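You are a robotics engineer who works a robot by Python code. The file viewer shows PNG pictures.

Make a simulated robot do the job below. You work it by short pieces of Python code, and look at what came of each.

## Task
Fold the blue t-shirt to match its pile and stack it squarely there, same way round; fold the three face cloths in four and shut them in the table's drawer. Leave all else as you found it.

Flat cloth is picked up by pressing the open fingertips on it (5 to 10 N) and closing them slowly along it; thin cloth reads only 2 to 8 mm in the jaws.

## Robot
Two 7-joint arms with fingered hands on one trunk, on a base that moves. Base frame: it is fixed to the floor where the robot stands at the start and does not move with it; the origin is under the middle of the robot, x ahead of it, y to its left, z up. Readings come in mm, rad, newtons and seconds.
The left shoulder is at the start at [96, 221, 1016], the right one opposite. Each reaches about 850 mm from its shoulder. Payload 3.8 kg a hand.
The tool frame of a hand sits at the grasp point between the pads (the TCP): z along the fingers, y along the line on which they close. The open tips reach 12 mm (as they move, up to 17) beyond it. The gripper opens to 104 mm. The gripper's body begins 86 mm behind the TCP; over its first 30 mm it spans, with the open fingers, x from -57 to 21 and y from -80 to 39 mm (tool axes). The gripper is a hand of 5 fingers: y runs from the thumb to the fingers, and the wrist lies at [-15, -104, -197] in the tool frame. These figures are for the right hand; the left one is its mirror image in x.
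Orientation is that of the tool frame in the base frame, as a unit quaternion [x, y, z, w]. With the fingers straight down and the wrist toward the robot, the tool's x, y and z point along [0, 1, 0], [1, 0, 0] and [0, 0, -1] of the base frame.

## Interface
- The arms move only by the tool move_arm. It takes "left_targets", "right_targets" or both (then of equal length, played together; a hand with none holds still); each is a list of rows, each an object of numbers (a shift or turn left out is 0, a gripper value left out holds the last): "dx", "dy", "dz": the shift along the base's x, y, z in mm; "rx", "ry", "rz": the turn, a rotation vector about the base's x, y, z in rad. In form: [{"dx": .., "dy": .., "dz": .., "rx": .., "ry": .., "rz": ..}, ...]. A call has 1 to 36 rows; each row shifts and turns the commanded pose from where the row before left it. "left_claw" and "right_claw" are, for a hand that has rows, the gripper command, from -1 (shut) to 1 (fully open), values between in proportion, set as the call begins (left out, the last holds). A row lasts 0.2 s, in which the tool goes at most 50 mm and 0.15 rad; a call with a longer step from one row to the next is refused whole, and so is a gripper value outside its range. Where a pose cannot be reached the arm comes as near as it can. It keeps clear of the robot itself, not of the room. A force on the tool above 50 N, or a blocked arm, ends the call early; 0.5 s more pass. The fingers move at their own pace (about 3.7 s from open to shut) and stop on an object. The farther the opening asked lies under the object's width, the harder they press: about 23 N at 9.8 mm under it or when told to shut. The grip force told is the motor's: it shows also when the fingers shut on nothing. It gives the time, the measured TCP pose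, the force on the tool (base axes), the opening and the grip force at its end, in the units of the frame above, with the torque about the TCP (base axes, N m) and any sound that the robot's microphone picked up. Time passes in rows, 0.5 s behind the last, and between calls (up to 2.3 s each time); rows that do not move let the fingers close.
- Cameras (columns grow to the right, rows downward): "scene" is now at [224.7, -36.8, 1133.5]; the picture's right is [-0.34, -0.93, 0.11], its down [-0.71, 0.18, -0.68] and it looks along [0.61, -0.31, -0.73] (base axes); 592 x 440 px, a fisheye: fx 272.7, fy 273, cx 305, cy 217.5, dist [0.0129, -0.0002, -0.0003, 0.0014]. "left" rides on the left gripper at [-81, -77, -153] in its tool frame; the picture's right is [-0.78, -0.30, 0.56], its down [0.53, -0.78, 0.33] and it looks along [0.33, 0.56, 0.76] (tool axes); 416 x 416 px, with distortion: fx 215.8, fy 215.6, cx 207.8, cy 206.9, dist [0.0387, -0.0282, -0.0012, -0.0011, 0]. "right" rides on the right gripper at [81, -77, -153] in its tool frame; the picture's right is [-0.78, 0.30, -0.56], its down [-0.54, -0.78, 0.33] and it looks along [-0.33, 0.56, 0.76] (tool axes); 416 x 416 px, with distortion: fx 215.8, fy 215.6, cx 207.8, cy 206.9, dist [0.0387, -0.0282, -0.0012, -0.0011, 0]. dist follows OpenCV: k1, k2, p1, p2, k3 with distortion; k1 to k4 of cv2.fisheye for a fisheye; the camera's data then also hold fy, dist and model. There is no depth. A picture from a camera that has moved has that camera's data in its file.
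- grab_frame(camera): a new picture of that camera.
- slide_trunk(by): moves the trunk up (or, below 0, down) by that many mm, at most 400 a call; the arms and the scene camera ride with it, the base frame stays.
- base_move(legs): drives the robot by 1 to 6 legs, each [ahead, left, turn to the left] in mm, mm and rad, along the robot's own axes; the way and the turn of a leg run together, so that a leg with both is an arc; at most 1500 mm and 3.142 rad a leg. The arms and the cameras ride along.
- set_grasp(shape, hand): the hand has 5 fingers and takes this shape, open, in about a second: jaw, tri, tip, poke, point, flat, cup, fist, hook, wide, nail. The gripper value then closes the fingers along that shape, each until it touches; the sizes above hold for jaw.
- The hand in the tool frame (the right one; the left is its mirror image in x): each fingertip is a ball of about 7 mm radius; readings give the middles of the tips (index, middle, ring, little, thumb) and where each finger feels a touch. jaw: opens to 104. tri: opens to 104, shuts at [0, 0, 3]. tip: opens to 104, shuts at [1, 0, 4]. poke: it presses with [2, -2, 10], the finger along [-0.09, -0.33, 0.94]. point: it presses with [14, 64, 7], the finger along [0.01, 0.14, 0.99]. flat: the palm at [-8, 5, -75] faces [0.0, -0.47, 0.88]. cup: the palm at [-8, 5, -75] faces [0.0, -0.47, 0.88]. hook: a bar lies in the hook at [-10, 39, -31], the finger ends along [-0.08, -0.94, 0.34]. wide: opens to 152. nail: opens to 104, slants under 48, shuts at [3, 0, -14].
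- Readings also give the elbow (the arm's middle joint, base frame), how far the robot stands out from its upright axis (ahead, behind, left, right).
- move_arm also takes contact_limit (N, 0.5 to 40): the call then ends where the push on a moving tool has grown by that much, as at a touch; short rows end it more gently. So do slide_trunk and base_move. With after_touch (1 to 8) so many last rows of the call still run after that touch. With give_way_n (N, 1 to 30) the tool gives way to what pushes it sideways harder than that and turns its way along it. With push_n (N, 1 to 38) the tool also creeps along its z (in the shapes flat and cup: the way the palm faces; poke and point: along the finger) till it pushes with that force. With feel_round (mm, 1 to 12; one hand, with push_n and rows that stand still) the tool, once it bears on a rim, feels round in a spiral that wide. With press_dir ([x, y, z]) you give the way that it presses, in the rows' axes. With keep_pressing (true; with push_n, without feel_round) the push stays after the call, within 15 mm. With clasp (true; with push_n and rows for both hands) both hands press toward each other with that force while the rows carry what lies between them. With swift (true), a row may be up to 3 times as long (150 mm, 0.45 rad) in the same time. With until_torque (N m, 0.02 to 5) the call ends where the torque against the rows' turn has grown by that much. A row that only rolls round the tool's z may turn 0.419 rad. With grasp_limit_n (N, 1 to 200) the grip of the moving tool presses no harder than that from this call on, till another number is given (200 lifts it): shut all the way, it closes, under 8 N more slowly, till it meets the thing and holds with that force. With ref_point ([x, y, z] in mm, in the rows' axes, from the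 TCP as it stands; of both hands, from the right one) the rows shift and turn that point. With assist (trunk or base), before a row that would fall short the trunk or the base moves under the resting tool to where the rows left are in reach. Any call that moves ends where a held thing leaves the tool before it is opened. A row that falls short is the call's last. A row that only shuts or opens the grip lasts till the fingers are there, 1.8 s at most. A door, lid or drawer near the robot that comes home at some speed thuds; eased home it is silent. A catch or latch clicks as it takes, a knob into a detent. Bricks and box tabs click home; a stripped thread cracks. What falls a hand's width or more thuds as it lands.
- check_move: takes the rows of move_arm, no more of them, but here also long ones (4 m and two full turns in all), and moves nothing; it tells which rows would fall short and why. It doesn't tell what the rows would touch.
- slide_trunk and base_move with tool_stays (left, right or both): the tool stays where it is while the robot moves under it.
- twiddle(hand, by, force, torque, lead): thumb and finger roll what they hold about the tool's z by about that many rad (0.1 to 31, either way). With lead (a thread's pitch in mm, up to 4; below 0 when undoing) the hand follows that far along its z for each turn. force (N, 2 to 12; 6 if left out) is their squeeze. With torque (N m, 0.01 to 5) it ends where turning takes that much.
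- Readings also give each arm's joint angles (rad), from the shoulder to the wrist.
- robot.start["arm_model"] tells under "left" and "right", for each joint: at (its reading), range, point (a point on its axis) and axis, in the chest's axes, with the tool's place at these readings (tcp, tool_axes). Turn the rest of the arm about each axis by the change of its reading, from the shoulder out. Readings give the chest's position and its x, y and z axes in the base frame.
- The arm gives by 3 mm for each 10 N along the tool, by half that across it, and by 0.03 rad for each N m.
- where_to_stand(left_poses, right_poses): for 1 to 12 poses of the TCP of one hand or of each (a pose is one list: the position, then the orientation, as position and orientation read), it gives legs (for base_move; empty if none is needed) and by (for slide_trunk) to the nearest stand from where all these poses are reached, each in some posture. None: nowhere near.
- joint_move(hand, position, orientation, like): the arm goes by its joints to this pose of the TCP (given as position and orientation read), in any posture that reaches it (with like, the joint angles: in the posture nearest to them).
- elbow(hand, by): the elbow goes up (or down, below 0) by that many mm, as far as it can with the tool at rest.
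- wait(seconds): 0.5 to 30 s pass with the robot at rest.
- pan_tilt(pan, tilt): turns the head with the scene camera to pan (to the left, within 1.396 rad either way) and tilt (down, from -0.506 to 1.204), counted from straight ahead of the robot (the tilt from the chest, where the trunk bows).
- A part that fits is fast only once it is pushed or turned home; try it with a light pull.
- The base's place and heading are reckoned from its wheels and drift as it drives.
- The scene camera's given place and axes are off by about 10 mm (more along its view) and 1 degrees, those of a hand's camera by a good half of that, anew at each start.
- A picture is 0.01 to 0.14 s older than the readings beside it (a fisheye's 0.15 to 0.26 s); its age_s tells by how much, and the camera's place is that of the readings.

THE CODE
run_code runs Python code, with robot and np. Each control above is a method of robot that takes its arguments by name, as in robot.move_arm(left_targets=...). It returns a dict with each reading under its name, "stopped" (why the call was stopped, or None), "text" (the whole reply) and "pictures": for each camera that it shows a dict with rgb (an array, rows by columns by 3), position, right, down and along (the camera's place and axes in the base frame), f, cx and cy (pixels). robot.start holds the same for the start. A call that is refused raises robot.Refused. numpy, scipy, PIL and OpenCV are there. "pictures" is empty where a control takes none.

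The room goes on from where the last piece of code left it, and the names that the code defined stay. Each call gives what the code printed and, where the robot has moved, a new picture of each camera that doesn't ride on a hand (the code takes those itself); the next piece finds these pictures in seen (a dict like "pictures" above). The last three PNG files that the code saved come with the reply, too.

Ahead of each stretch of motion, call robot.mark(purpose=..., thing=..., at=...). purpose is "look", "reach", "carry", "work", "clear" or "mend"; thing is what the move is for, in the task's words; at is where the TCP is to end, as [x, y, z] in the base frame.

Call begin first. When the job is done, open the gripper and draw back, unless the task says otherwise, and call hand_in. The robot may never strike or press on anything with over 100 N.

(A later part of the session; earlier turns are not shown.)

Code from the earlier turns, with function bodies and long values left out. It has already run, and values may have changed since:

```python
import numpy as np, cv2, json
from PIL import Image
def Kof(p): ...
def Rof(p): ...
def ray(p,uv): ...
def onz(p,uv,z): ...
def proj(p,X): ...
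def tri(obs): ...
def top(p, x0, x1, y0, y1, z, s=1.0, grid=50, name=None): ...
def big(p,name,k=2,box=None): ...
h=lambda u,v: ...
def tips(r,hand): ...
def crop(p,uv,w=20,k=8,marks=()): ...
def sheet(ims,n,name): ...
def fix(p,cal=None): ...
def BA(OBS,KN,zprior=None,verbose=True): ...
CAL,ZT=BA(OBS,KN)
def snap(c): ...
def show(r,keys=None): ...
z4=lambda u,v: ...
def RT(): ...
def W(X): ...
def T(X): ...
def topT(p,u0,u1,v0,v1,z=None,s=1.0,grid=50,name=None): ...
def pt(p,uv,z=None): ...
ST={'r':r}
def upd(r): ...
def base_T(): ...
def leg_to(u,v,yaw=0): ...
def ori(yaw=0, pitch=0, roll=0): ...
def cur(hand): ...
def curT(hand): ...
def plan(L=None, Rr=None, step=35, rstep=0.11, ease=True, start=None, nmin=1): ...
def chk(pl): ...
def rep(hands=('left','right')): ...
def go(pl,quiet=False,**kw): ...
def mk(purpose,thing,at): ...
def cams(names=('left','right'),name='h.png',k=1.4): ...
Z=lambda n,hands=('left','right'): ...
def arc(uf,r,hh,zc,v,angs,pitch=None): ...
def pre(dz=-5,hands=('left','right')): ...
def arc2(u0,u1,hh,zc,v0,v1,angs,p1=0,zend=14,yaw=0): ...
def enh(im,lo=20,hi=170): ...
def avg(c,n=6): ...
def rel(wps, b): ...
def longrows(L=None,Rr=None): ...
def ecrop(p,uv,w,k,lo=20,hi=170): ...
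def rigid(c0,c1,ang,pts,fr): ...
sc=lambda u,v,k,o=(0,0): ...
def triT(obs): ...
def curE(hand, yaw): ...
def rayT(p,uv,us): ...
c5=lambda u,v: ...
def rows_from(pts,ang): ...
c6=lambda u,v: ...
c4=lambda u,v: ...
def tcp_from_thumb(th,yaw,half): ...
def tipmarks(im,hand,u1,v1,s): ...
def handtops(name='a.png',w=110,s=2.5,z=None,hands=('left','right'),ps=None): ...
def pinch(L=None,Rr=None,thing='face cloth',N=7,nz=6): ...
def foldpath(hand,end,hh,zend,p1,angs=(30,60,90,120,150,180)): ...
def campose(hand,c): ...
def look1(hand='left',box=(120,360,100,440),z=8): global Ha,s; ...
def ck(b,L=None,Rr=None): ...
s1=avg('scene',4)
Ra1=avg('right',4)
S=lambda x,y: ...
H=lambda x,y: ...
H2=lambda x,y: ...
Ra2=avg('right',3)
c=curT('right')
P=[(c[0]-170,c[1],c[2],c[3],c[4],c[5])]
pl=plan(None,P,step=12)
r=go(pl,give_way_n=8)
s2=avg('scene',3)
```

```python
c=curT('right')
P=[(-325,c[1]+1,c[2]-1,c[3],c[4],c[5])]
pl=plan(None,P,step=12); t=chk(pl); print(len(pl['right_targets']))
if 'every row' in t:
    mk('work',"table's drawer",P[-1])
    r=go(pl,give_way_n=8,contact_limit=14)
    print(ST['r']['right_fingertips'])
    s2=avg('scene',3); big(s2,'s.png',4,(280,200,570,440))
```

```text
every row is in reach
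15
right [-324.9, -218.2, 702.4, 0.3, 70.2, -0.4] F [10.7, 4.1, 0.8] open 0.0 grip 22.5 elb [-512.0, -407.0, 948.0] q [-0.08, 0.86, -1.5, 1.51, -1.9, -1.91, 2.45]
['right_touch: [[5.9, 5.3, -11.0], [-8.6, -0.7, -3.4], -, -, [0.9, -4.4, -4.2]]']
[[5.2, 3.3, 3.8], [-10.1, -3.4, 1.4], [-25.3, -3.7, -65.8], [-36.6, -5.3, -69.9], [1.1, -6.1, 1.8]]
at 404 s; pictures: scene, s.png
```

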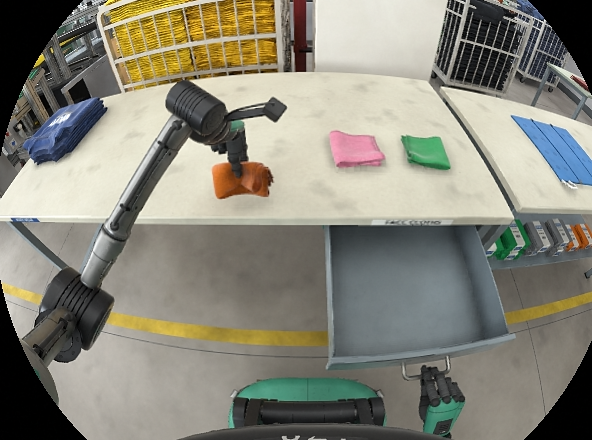

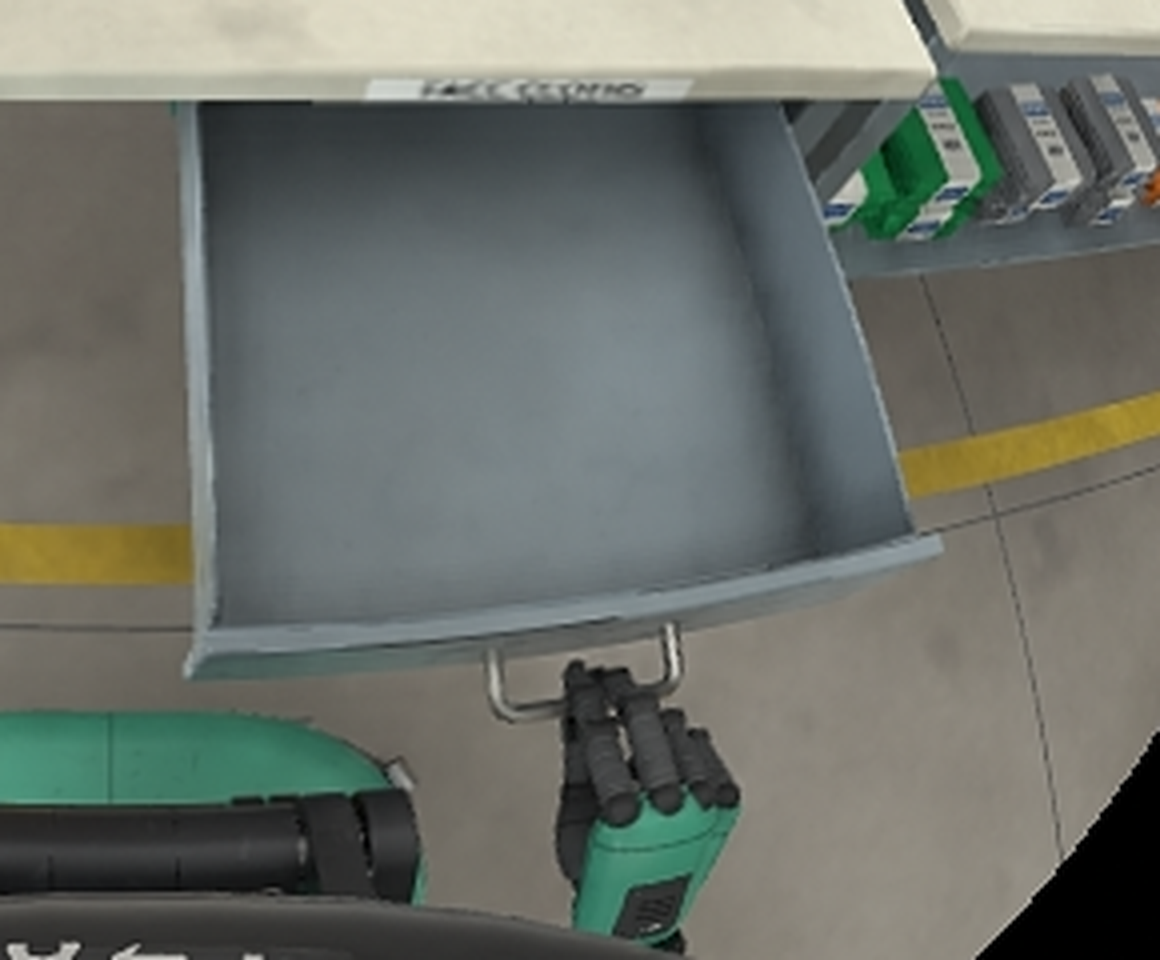

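```python
D=lambda x,y:(280+x/4-.5,200+y/4-.5)
for z in(755,762):
    print(z,'panel',pt(s2,[D(205,632),D(203,652),D(932,535),D(942,548),D(560,598),D(560,617)],z).round(0)[:,:2].tolist())
for z in(740,750,760):
    print(z,'walls',pt(s2,[D(200,110),D(215,600),D(188,110),D(200,600),D(780,110),D(912,525)],z).round(0)[:,:2].tolist())
for z in(650,660,670):
    print(z,'floor',pt(s2,[D(700,130),D(765,330),D(815,545)],z).round(0)[:,:2].tolist())
print('handle',pt(s2,[D(493,655),D(670,628),D(540,712)],708).round(0)[:,:2].tolist())
a=topT(s2,-340,330,-470,60,z=ZT+12,s=1.4,grid=50); b=topT(s2,-340,330,-470,60,z=660,s=1.4,grid=50)
Image.fromarray(np.hstack([a,b])).save('a.png')
La=avg('left',3); big(La,'h.png',2)
```

```text
755 panel [[-282.0, -25.0], [-291.0, -24.0], [-285.0, -424.0], [-294.0, -429.0], [-280.0, -193.0], [-289.0, -191.0]]
762 panel [[-283.0, -24.0], [-292.0, -23.0], [-286.0, -418.0], [-295.0, -422.0], [-281.0, -190.0], [-290.0, -188.0]]
740 walls [[15.0, -37.0], [-264.0, -31.0], [15.0, -30.0], [-264.0, -24.0], [8.0, -426.0], [-274.0, -424.0]]
750 walls [[7.0, -36.0], [-266.0, -30.0], [7.0, -29.0], [-266.0, -23.0], [1.0, -418.0], [-276.0, -415.0]]
760 walls [[0.0, -35.0], [-268.0, -29.0], [0.0, -28.0], [-267.0, -23.0], [-6.0, -409.0], [-278.0, -407.0]]
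650 floor [[55.0, -422.0], [-108.0, -422.0], [-259.0, -418.0]]
660 floor [[48.0, -414.0], [-112.0, -415.0], [-260.0, -411.0]]
670 floor [[42.0, -407.0], [-117.0, -407.0], [-262.0, -404.0]]
handle [[-298.0, -172.0], [-298.0, -273.0], [-330.0, -194.0]]
at 404 s; pictures: a.png, h.png
```

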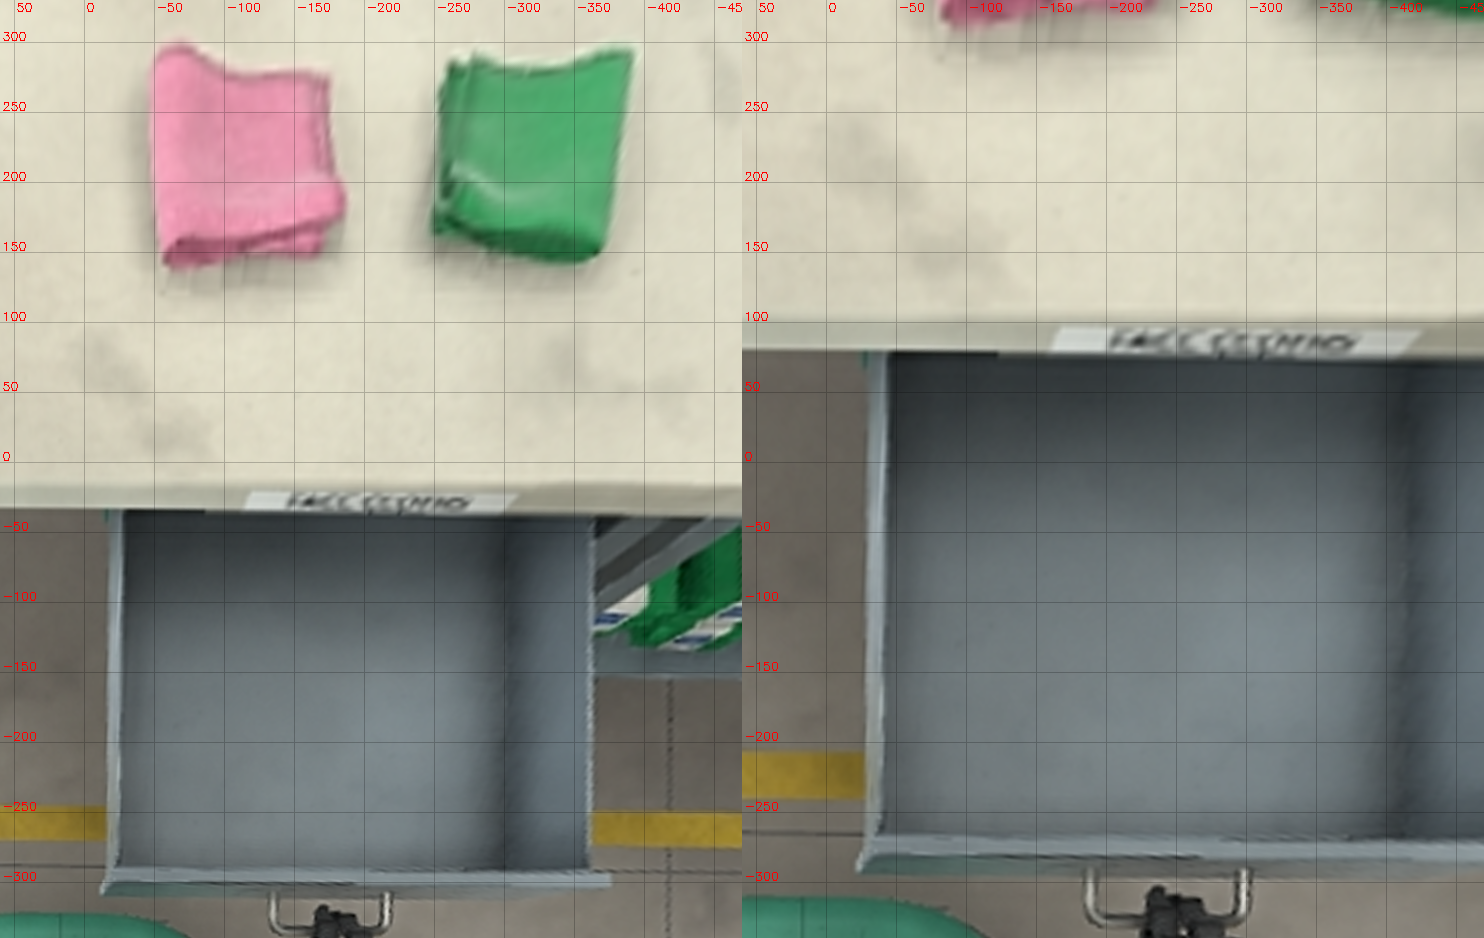

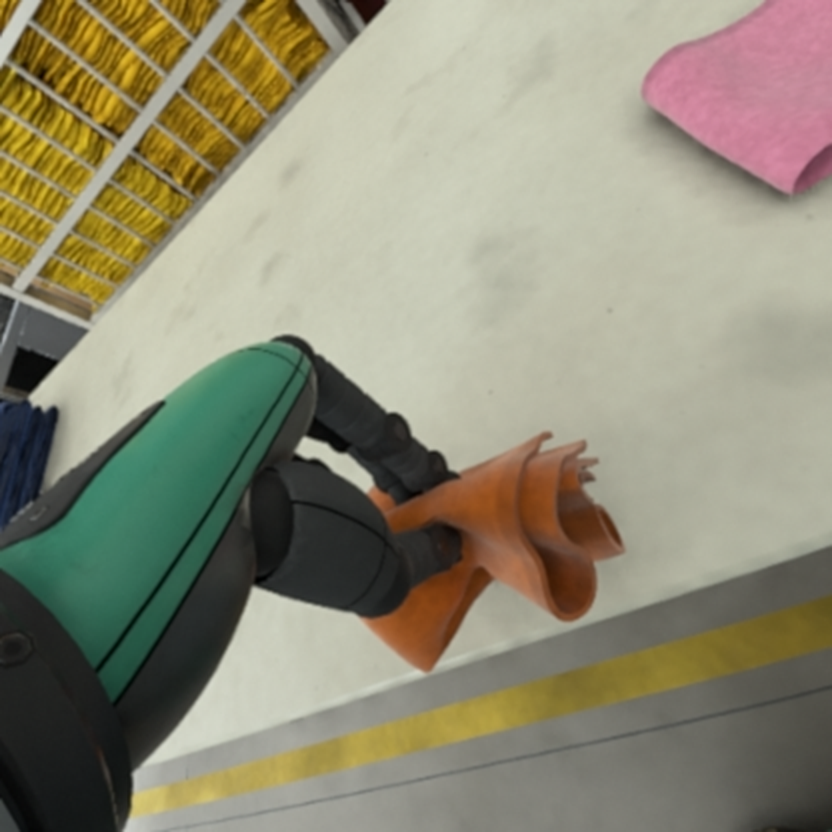

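```python
Rr=[(-354,-219,713,0,67),(-356,-232,785,0,60),(-300,-275,822,0,52),(-150,-340,840,0,35),(-30,-335,872,-2,22),(100,-325,890,-4,8),(218,-318,885,-5,0.5)]
L=[(52,151,900,3,0.3),(48,149,900,0,0),(25,138,900,-10,0),(-40,90,895,-35,0),(-130,0,880,-65,0),(-198,-98,845,-86,0),(-210,-125,780,-90,0)]
pl=plan(L,Rr,step=38,rstep=0.12); print(len(pl['left_targets'])); chk(pl)
print(ck((-515.6,15.9,0),L=L+[(-210,-125,665,-90,0)]))
```

```text
23
every row is in reach
every row is in reach
at 404 s; pictures: scene
```

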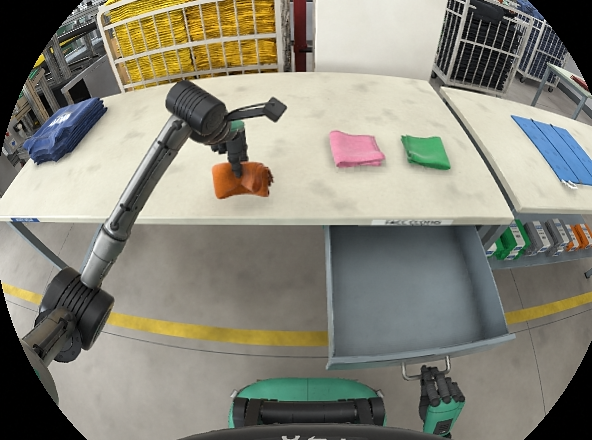

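```python
c=curT('right')
mk('clear',"table's drawer",(-354,-219,713))
r=go(plan(None,[(c[0]+3,c[1]-1,c[2]+1,0,70)],nmin=5,ease=False),right_claw=30/52-1)
print(r['right_fingertips'])
s3=snap('scene'); d=np.abs(s3['rgb'][355:375,330:380].astype(float)-s2['rgb'][355:375,330:380]).mean(); print('panel change',d)
if d<12 and r['right_opening']>24:
    pl=plan(L,Rr,step=38,rstep=0.12)
    mk('carry','orange face cloth',L[-1])
    go(pl,right_claw=64/52-1)
s=avg('scene',3); big(s,'s.png',2); La,Ra=cams()
```

```text
right [-330.6, -219.3, 702.9, 0.4, 69.7, -0.4] F [-4.6, 0.3, 0.9] open 28.8 grip 0.0 elb [-528.0, -407.0, 953.0] q [-0.18, 0.86, -1.38, 1.52, -1.96, -1.86, 2.46]
[[9.0, 22.3, 3.7], [-9.2, 23.0, 2.5], [-25.1, -7.2, -55.5], [-36.3, -7.8, -63.6], [-0.1, -23.8, 3.5]]
panel change 4.553333333333334
left [-209.6, -124.6, 779.5, -89.7, 0.1, -0.2] F [0.2, -0.4, -0.4] open 0.0 grip 23.3 elb [-315.0, 278.0, 907.0] q [0.62, 0.24, -1.12, 1.88, 0.78, -1.25, -0.33]
right [217.9, -318.9, 885.5, -5.0, 0.3, -0.1] F [0.3, 0.1, -0.4] open 65.9 grip 0.0 elb [-217.0, -324.0, 1059.0] q [1.24, 0.48, -0.67, 0.79, 0.7, -1.06, 0.17]
at 412 s; pictures: scene, s.png, h.png
```

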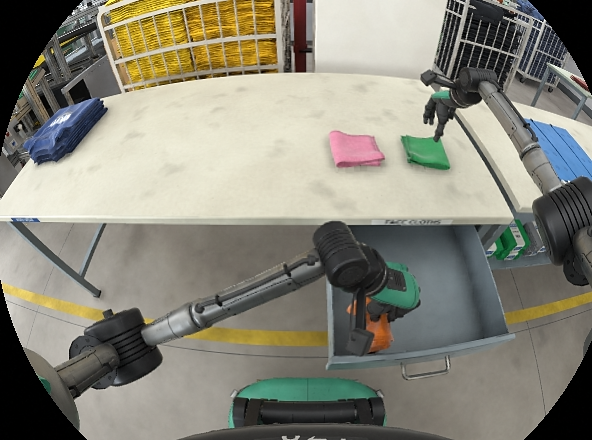

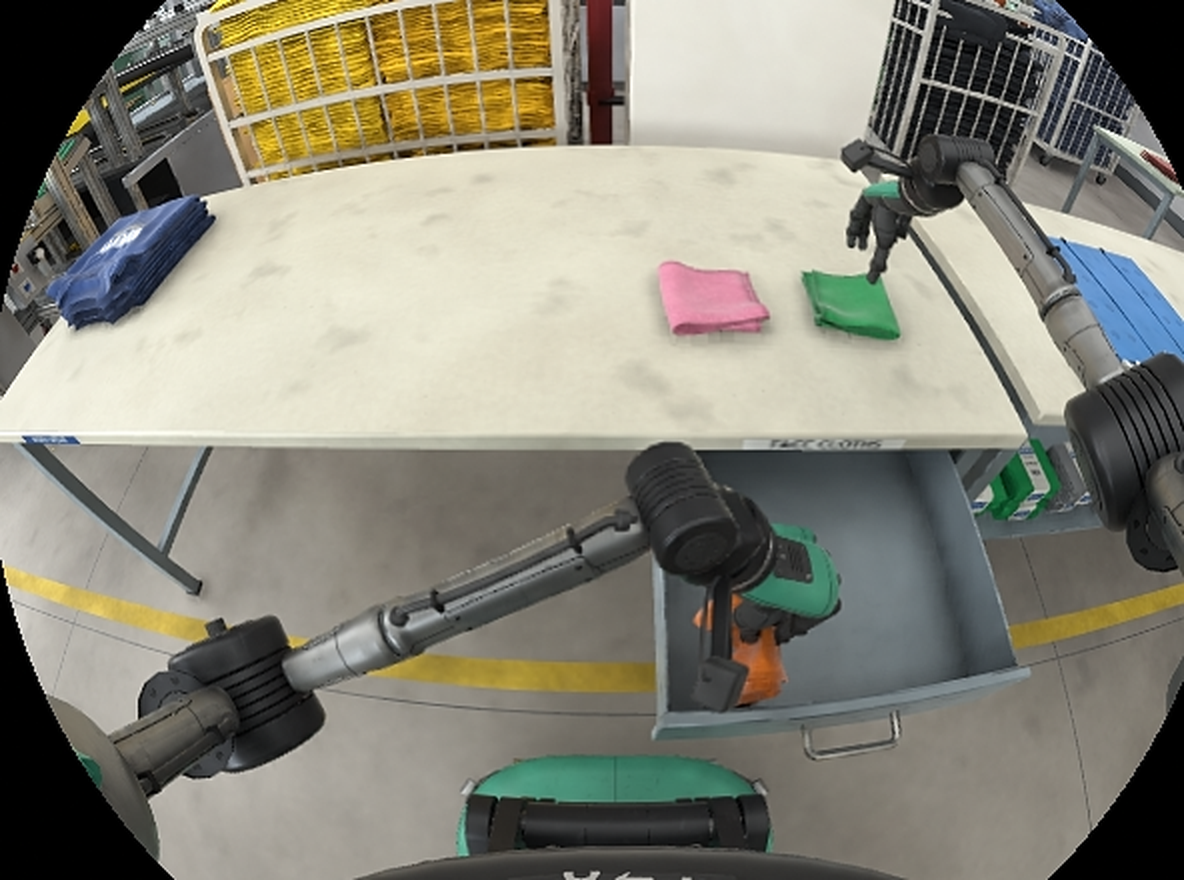

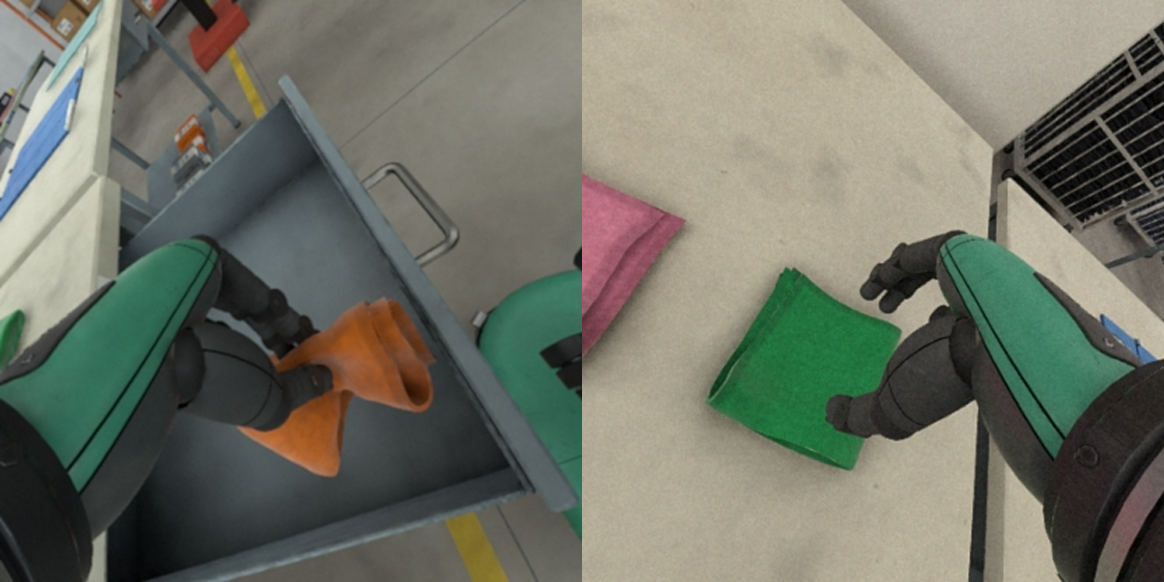

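```python
La=avg('left',4); big(La,'h.png',3)
print(T(fix(La)['position']).round(0))
K=lambda x,y:(x/1.4-.5,y/1.4-.5)
for z in(645,655,665,675):
    print(z,'floor right',pt(La,[K(318,160),K(250,210)],z).round(0)[:,:2].tolist(),'left',pt(La,[K(505,470),K(300,538),K(160,570)],z).round(0)[:,:2].tolist())
for z in(740,750,760):
    print(z,'rim',pt(La,[K(281,80),K(560,507),K(527,492),K(300,565),K(282,98),K(150,228)],z).round(0)[:,:2].tolist())
print('panel corner R',triT([(fix(La),K(283,77)),(fix(s),(1029/2-.5,670/2-.5))]),' L',triT([(fix(La),K(573,508)),(fix(s),(660/2-.5,725/2-.5))]))
```

```text
[-290.  -54.  934.]
645 floor right [[-272.0, -429.0], [-143.0, -442.0]] left [[-269.0, -31.0], [-86.0, -30.0], [112.0, -40.0]]
655 floor right [[-272.0, -416.0], [-148.0, -428.0]] left [[-269.0, -31.0], [-93.0, -30.0], [98.0, -40.0]]
665 floor right [[-273.0, -403.0], [-153.0, -415.0]] left [[-270.0, -32.0], [-100.0, -31.0], [84.0, -41.0]]
675 floor right [[-273.0, -390.0], [-158.0, -401.0]] left [[-271.0, -33.0], [-107.0, -32.0], [70.0, -41.0]]
740 rim [[-290.0, -471.0], [-288.0, -19.0], [-279.0, -28.0], [-149.0, -25.0], [-279.0, -437.0], [-27.0, -431.0]]
750 rim [[-290.0, -449.0], [-288.0, -21.0], [-280.0, -29.0], [-156.0, -27.0], [-280.0, -418.0], [-40.0, -412.0]]
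760 rim [[-290.0, -428.0], [-288.0, -23.0], [-280.0, -31.0], [-163.0, -28.0], [-281.0, -398.0], [-54.0, -392.0]]
panel corner R (array([-292., -418.,  765.]), array([1., 1.]))  L (array([-292.,  -22.,  762.]), array([0.1, 0.1]))
at 412 s; pictures: h.png
```

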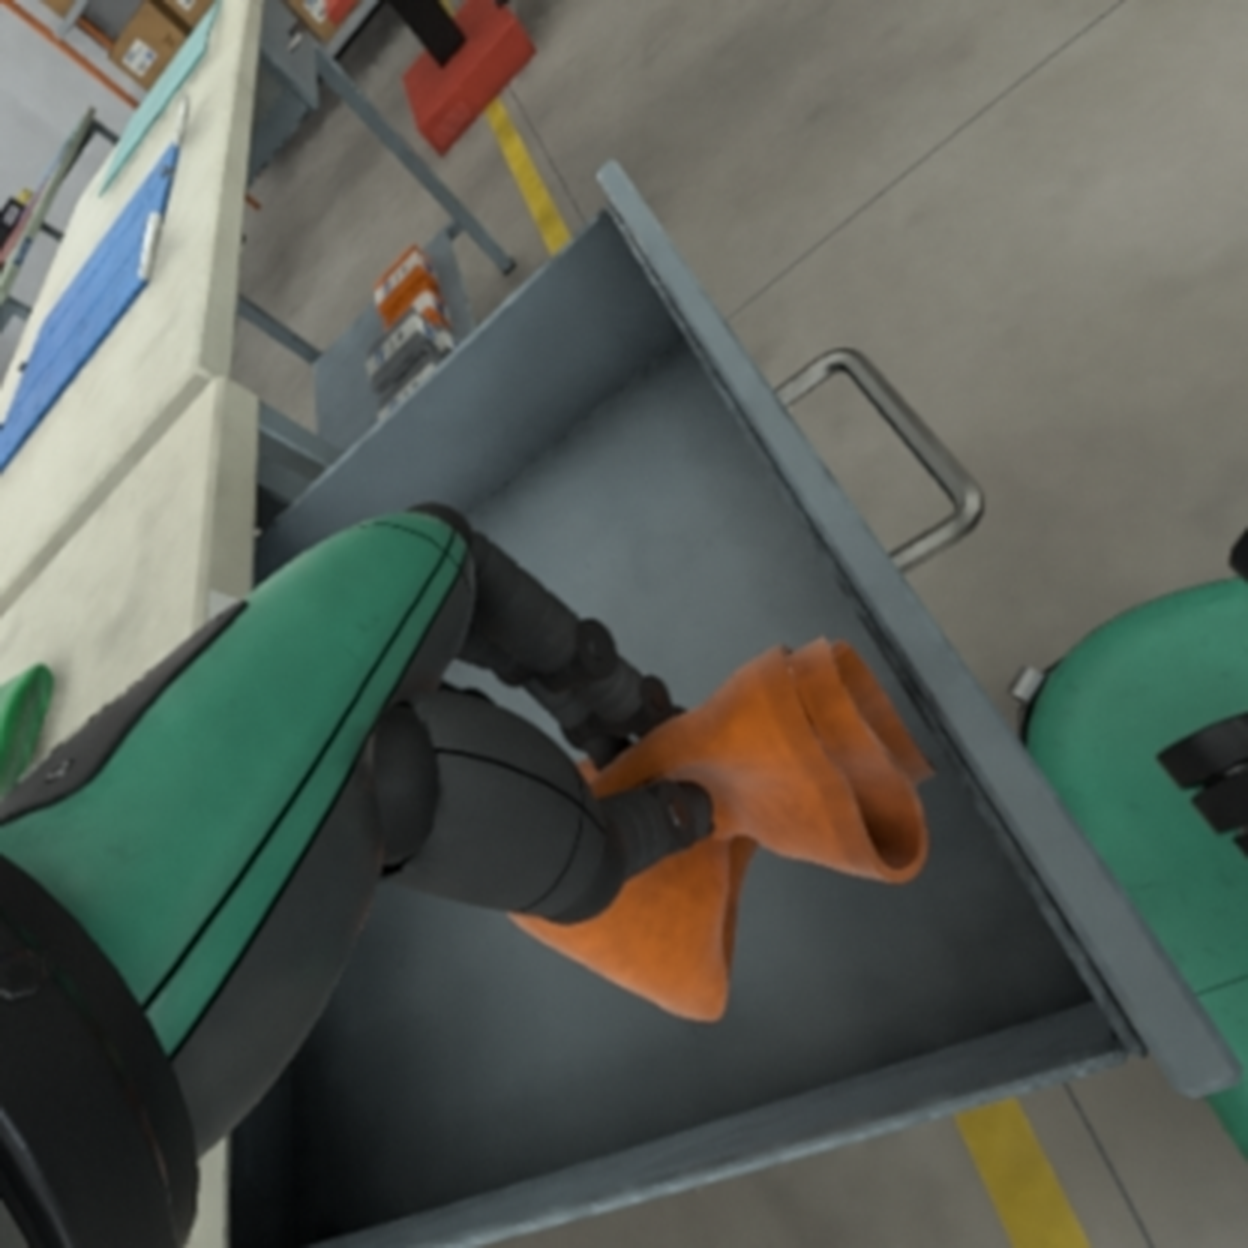

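```python
mk('carry','orange face cloth',(-202,-120,698))
go(plan([(-203,-127,740,-90,0),(-202,-122,698,-90,0)],None,step=16))
La=avg('left',2); big(La,'b.png',2)
mk('clear','orange face cloth',(-202,-120,700))
go(plan([(-202,-120,700,-90,0)],None,nmin=9,ease=False),left_claw=66/52-1)
look1(box=(-300,-60,-260,0),z=660-ZT+12)
```

```text
left [-202.3, -122.5, 698.6, -90.4, -0.1, 0.2] F [0.3, -0.2, 0.3] open 0.0 grip 22.8 elb [-330.0, 279.0, 898.0] q [0.57, 0.24, -1.16, 1.68, 0.77, -1.06, -0.48]
left [-202.3, -119.8, 699.7, -89.9, -0.0, 0.2] F [0.1, -0.1, 0.0] open 65.3 grip 0.0 elb [-331.0, 281.0, 898.0] q [0.56, 0.25, -1.16, 1.7, 0.77, -1.06, -0.47]
at 417 s; pictures: scene, b.png, a.png, h.png
```

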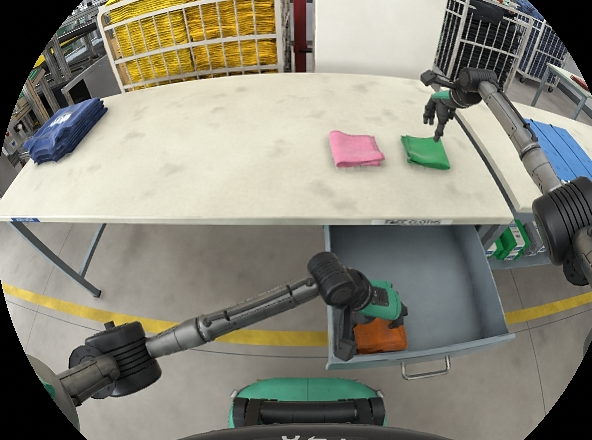

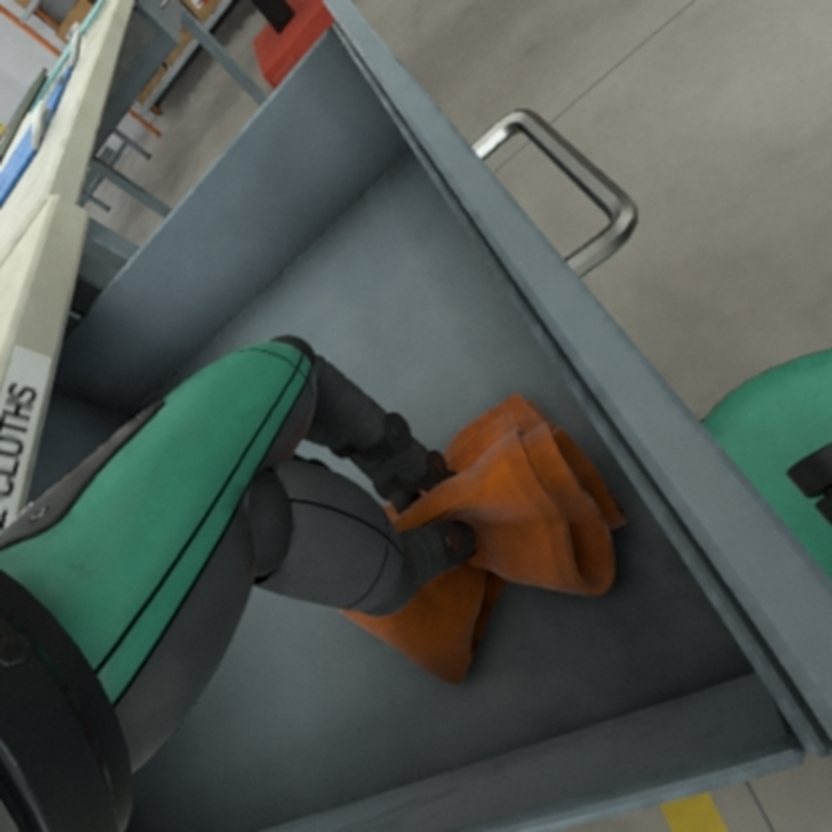

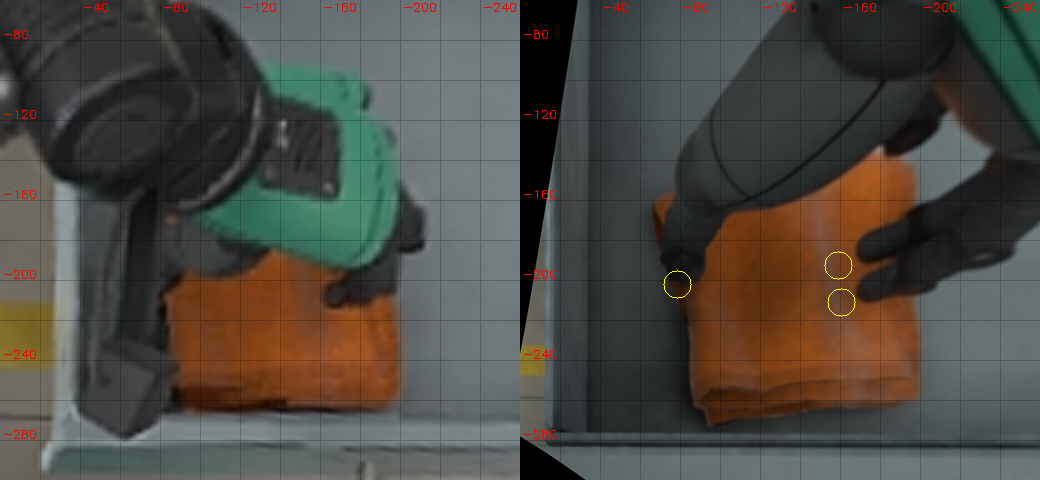

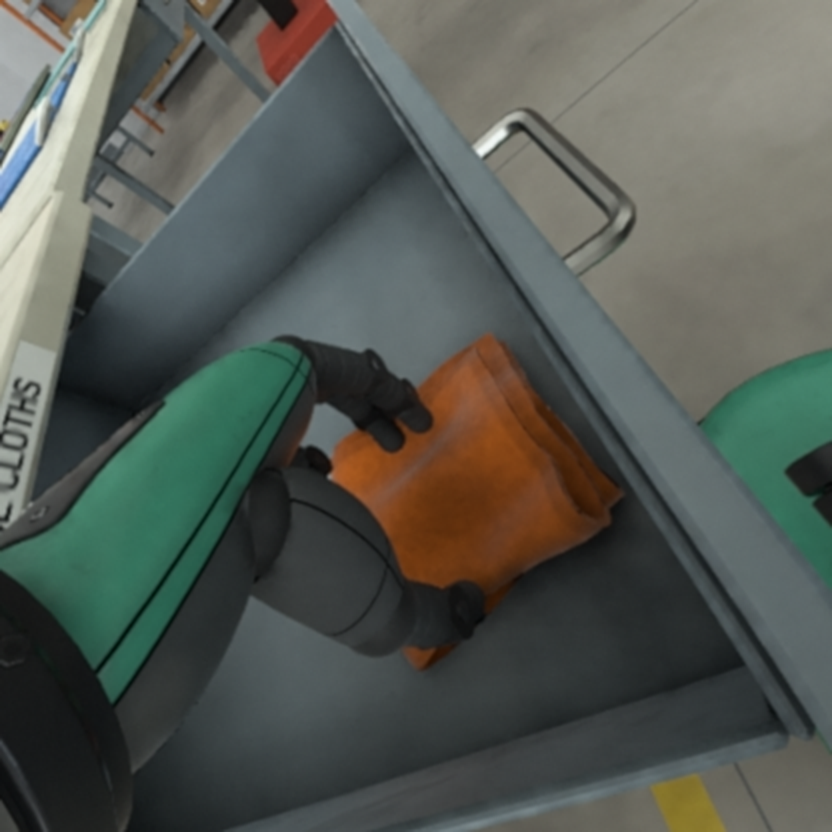

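```python
look1('right',box=(100,340,-440,-200),z=14)
```

```text
at 417 s; pictures: a.png, h.png
```

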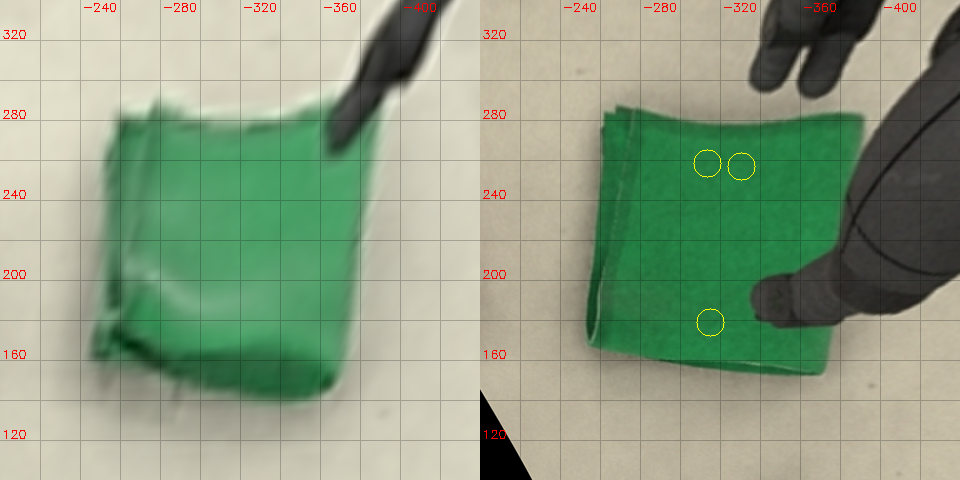

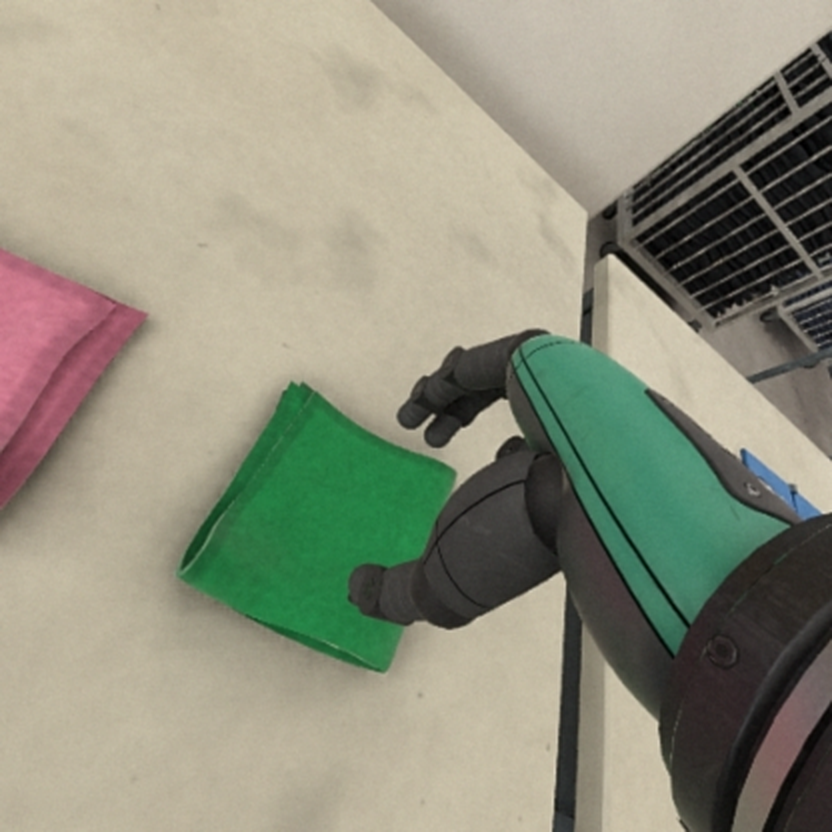

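```python
L=[(-202,-120,760,-90,0),(-195,-95,830,-85,0),(-160,40,880,-65,0),(-130,170,900,-50,0)]
Rr=[(218,-317,875,-5,0.5),(218,-315,862,-5,0.5),(218,-313,848,-5,0.5),(218,-313,832,-5,0.5)]
pl=plan(L,Rr,step=36); t=chk(pl)
if 'every row' in t:
    mk('reach','green face cloth',Rr[-1])
    go(pl)
    go(Z(6,['right']),push_n=8)
    mk('work','green face cloth',Rr[-1])
    r=go(Z(2,['right']),push_n=8,right_claw=-1)
    f=np.array(r['right_fingertips']); print('gap',(f[:2,1]-f[4,1]).round(1))
    look1('right',box=(100,340,-440,-200),z=14); big(s,'s.png',4,(300,210,540,400))
```

```text
every row is in reach
left [-130.5, 169.9, 900.6, -50.4, -0.0, 0.0] F [0.1, -0.2, -0.2] open 65.3 grip 0.1 elb [-410.0, 480.0, 1001.0] q [0.28, 1.01, -0.26, 2.39, 1.13, -1.26, -0.02]
right [218.2, -313.0, 832.2, -5.0, 0.8, -0.1] F [0.3, -0.0, -0.4] open 65.9 grip 0.0 elb [-220.0, -313.0, 1042.0] q [1.18, 0.44, -0.67, 0.72, 0.68, -0.94, 0.16]
right [219.1, -312.3, 817.2, -4.9, 1.1, -0.0] F [0.0, -0.2, 6.4] open 60.0 grip 2.6 elb [-217.0, -307.0, 1039.0] q [1.18, 0.41, -0.67, 0.66, 0.68, -0.89, 0.15]
right [220.3, -312.0, 815.9, -4.9, 1.5, 0.0] F [1.7, 0.2, 8.9] open 17.7 grip 23.0 elb [-217.0, -306.0, 1039.0] q [1.18, 0.41, -0.67, 0.65, 0.68, -0.88, 0.14]
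gap [24.7 23.2]
at 425 s; pictures: scene, a.png, h.png, s.png
```

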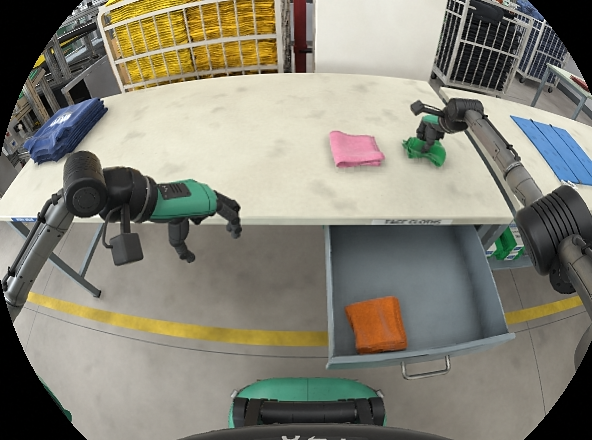

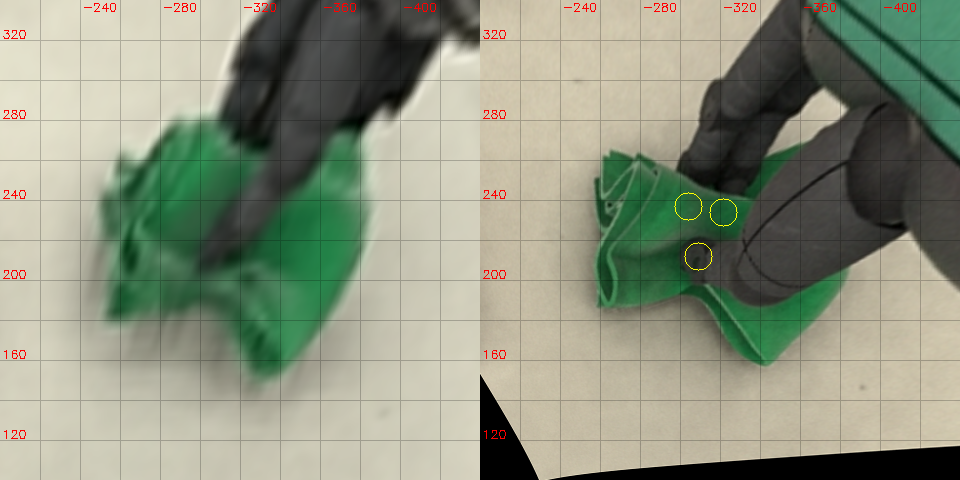

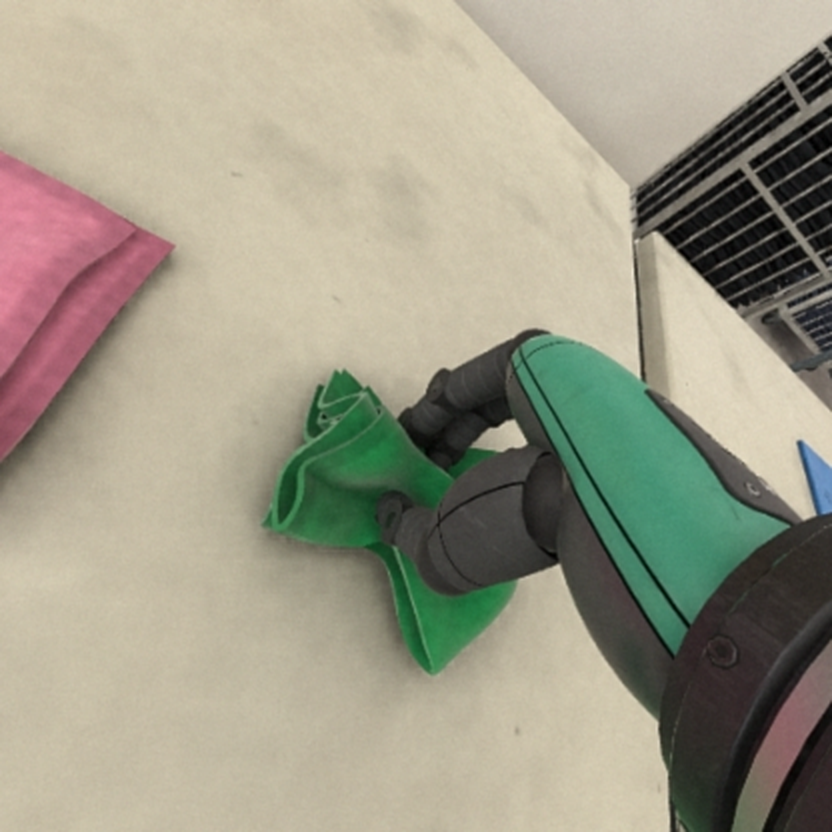

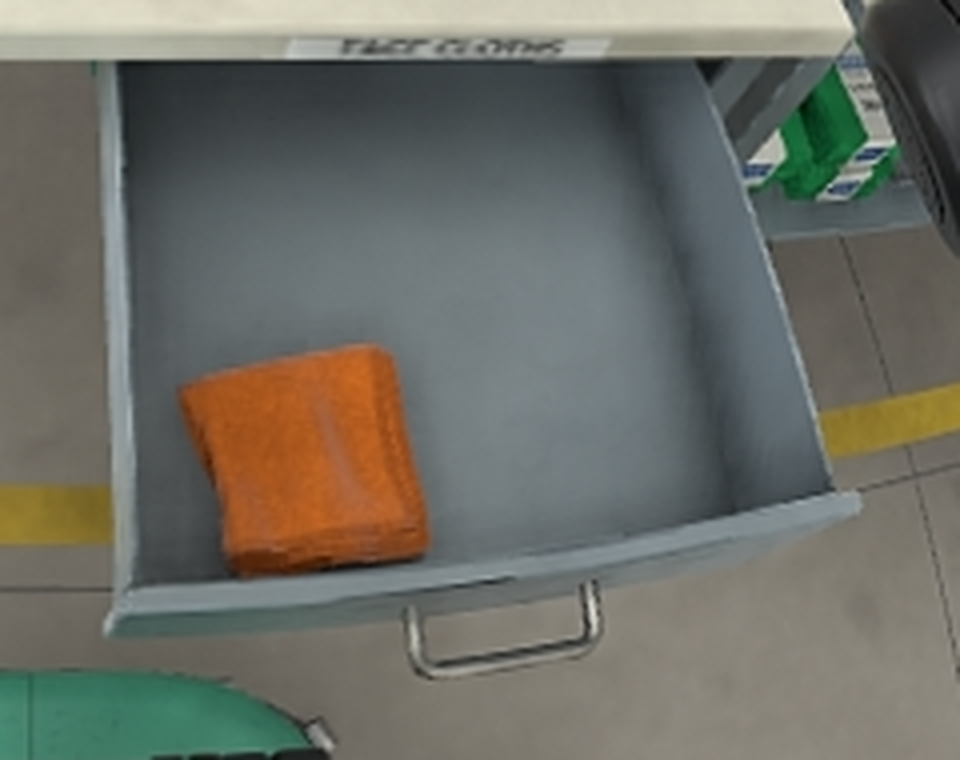

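```python
P=[(215,-313,860,-5,1),(190,-314,895,-4,1)]
P2=[(60,-316,905,-2,0),(-80,-318,885,0,0),(-110,-318,810,0,0),(-108,-318,694,0,0)]
print(ck((-515.6,15.9,0),Rr=P+P2))
mk('carry','green face cloth',P2[-1])
r=go(plan(None,P,step=16,start=pre(hands=['right'])))
f=np.array(r['right_fingertips']); print('gap',(f[:2,1]-f[4,1]).round(1))
s=avg('scene',3); big(s,'s.png',6,(370,70,490,200)); big(avg('right',3),'h.png',2)
```

```text
every row is in reach
right [187.3, -314.6, 893.2, -4.0, 0.3, 0.4] F [0.5, -0.0, -0.8] open 13.5 grip 22.9 elb [-243.0, -352.0, 1036.0] q [1.12, 0.58, -0.62, 1.07, 0.7, -1.16, 0.25]
gap [23.9 21.6]
at 427 s; pictures: scene, s.png, h.png
```

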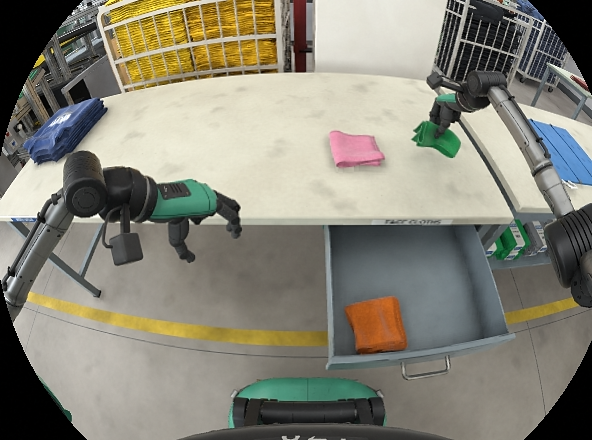

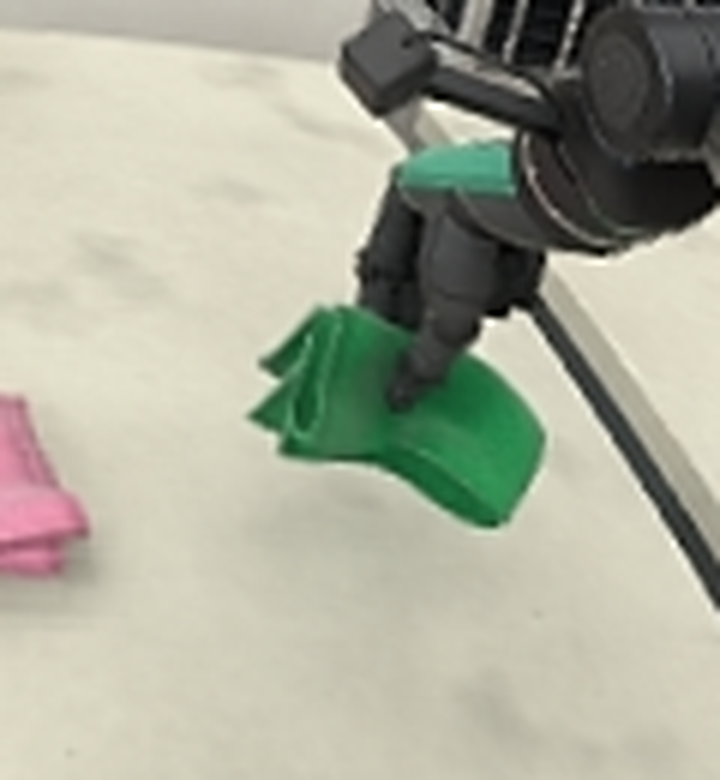

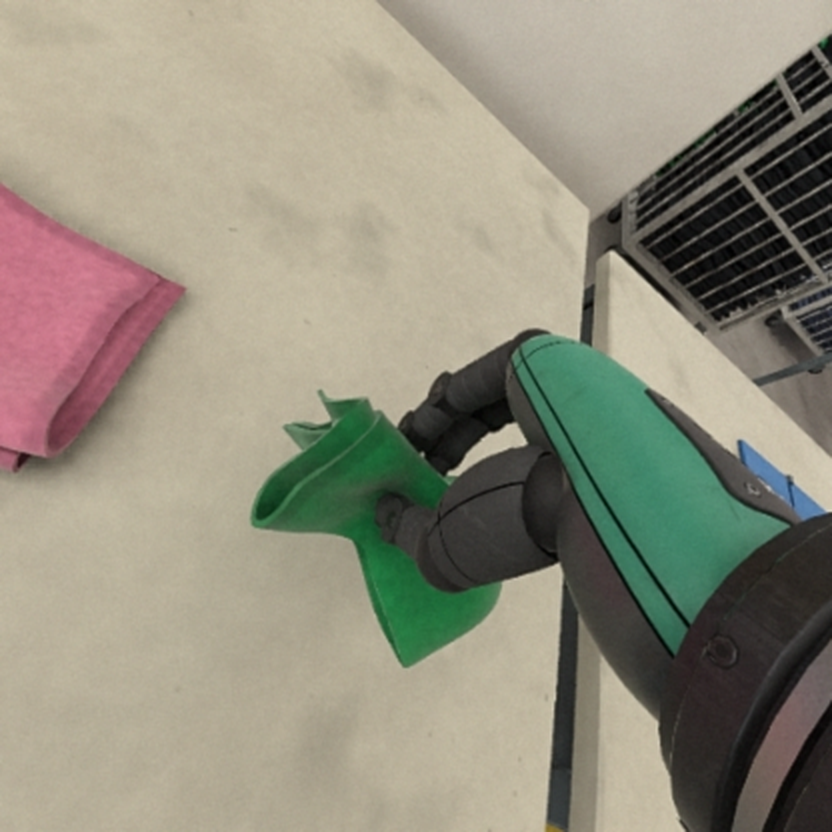

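```python
P2=[(60,-316,900,-2,0),(-75,-316,880,0,0),(-112,-314,805,0,0),(-112,-314,735,0,0),(-110,-314,694,0,0)]
mk('carry','green face cloth',P2[-1])
r=go(plan(None,P2,step=28))
big(avg('right',2),'b.png',2)
if not r['stopped']:
    mk('clear','green face cloth',(-110,-314,696))
    go(plan(None,[(-110,-314,696,0,0)],nmin=9,ease=False),right_claw=66/52-1)
look1('right',box=(-230,10,-440,-200),z=660-ZT+12)
```

```text
right [-110.2, -314.1, 693.7, -0.0, -0.2, -0.3] F [0.2, -0.2, -0.5] open 13.3 grip 22.8 elb [-454.0, -481.0, 1058.0] q [0.04, 1.29, -0.62, 2.0, 0.32, -0.66, 1.08]
right [-109.9, -313.8, 696.5, -0.0, -0.1, -0.2] F [0.3, 0.1, -0.6] open 67.2 grip 0.1 elb [-454.0, -481.0, 1060.0] q [0.04, 1.3, -0.62, 2.0, 0.32, -0.66, 1.08]
at 434 s; pictures: scene, b.png, a.png, h.png
```

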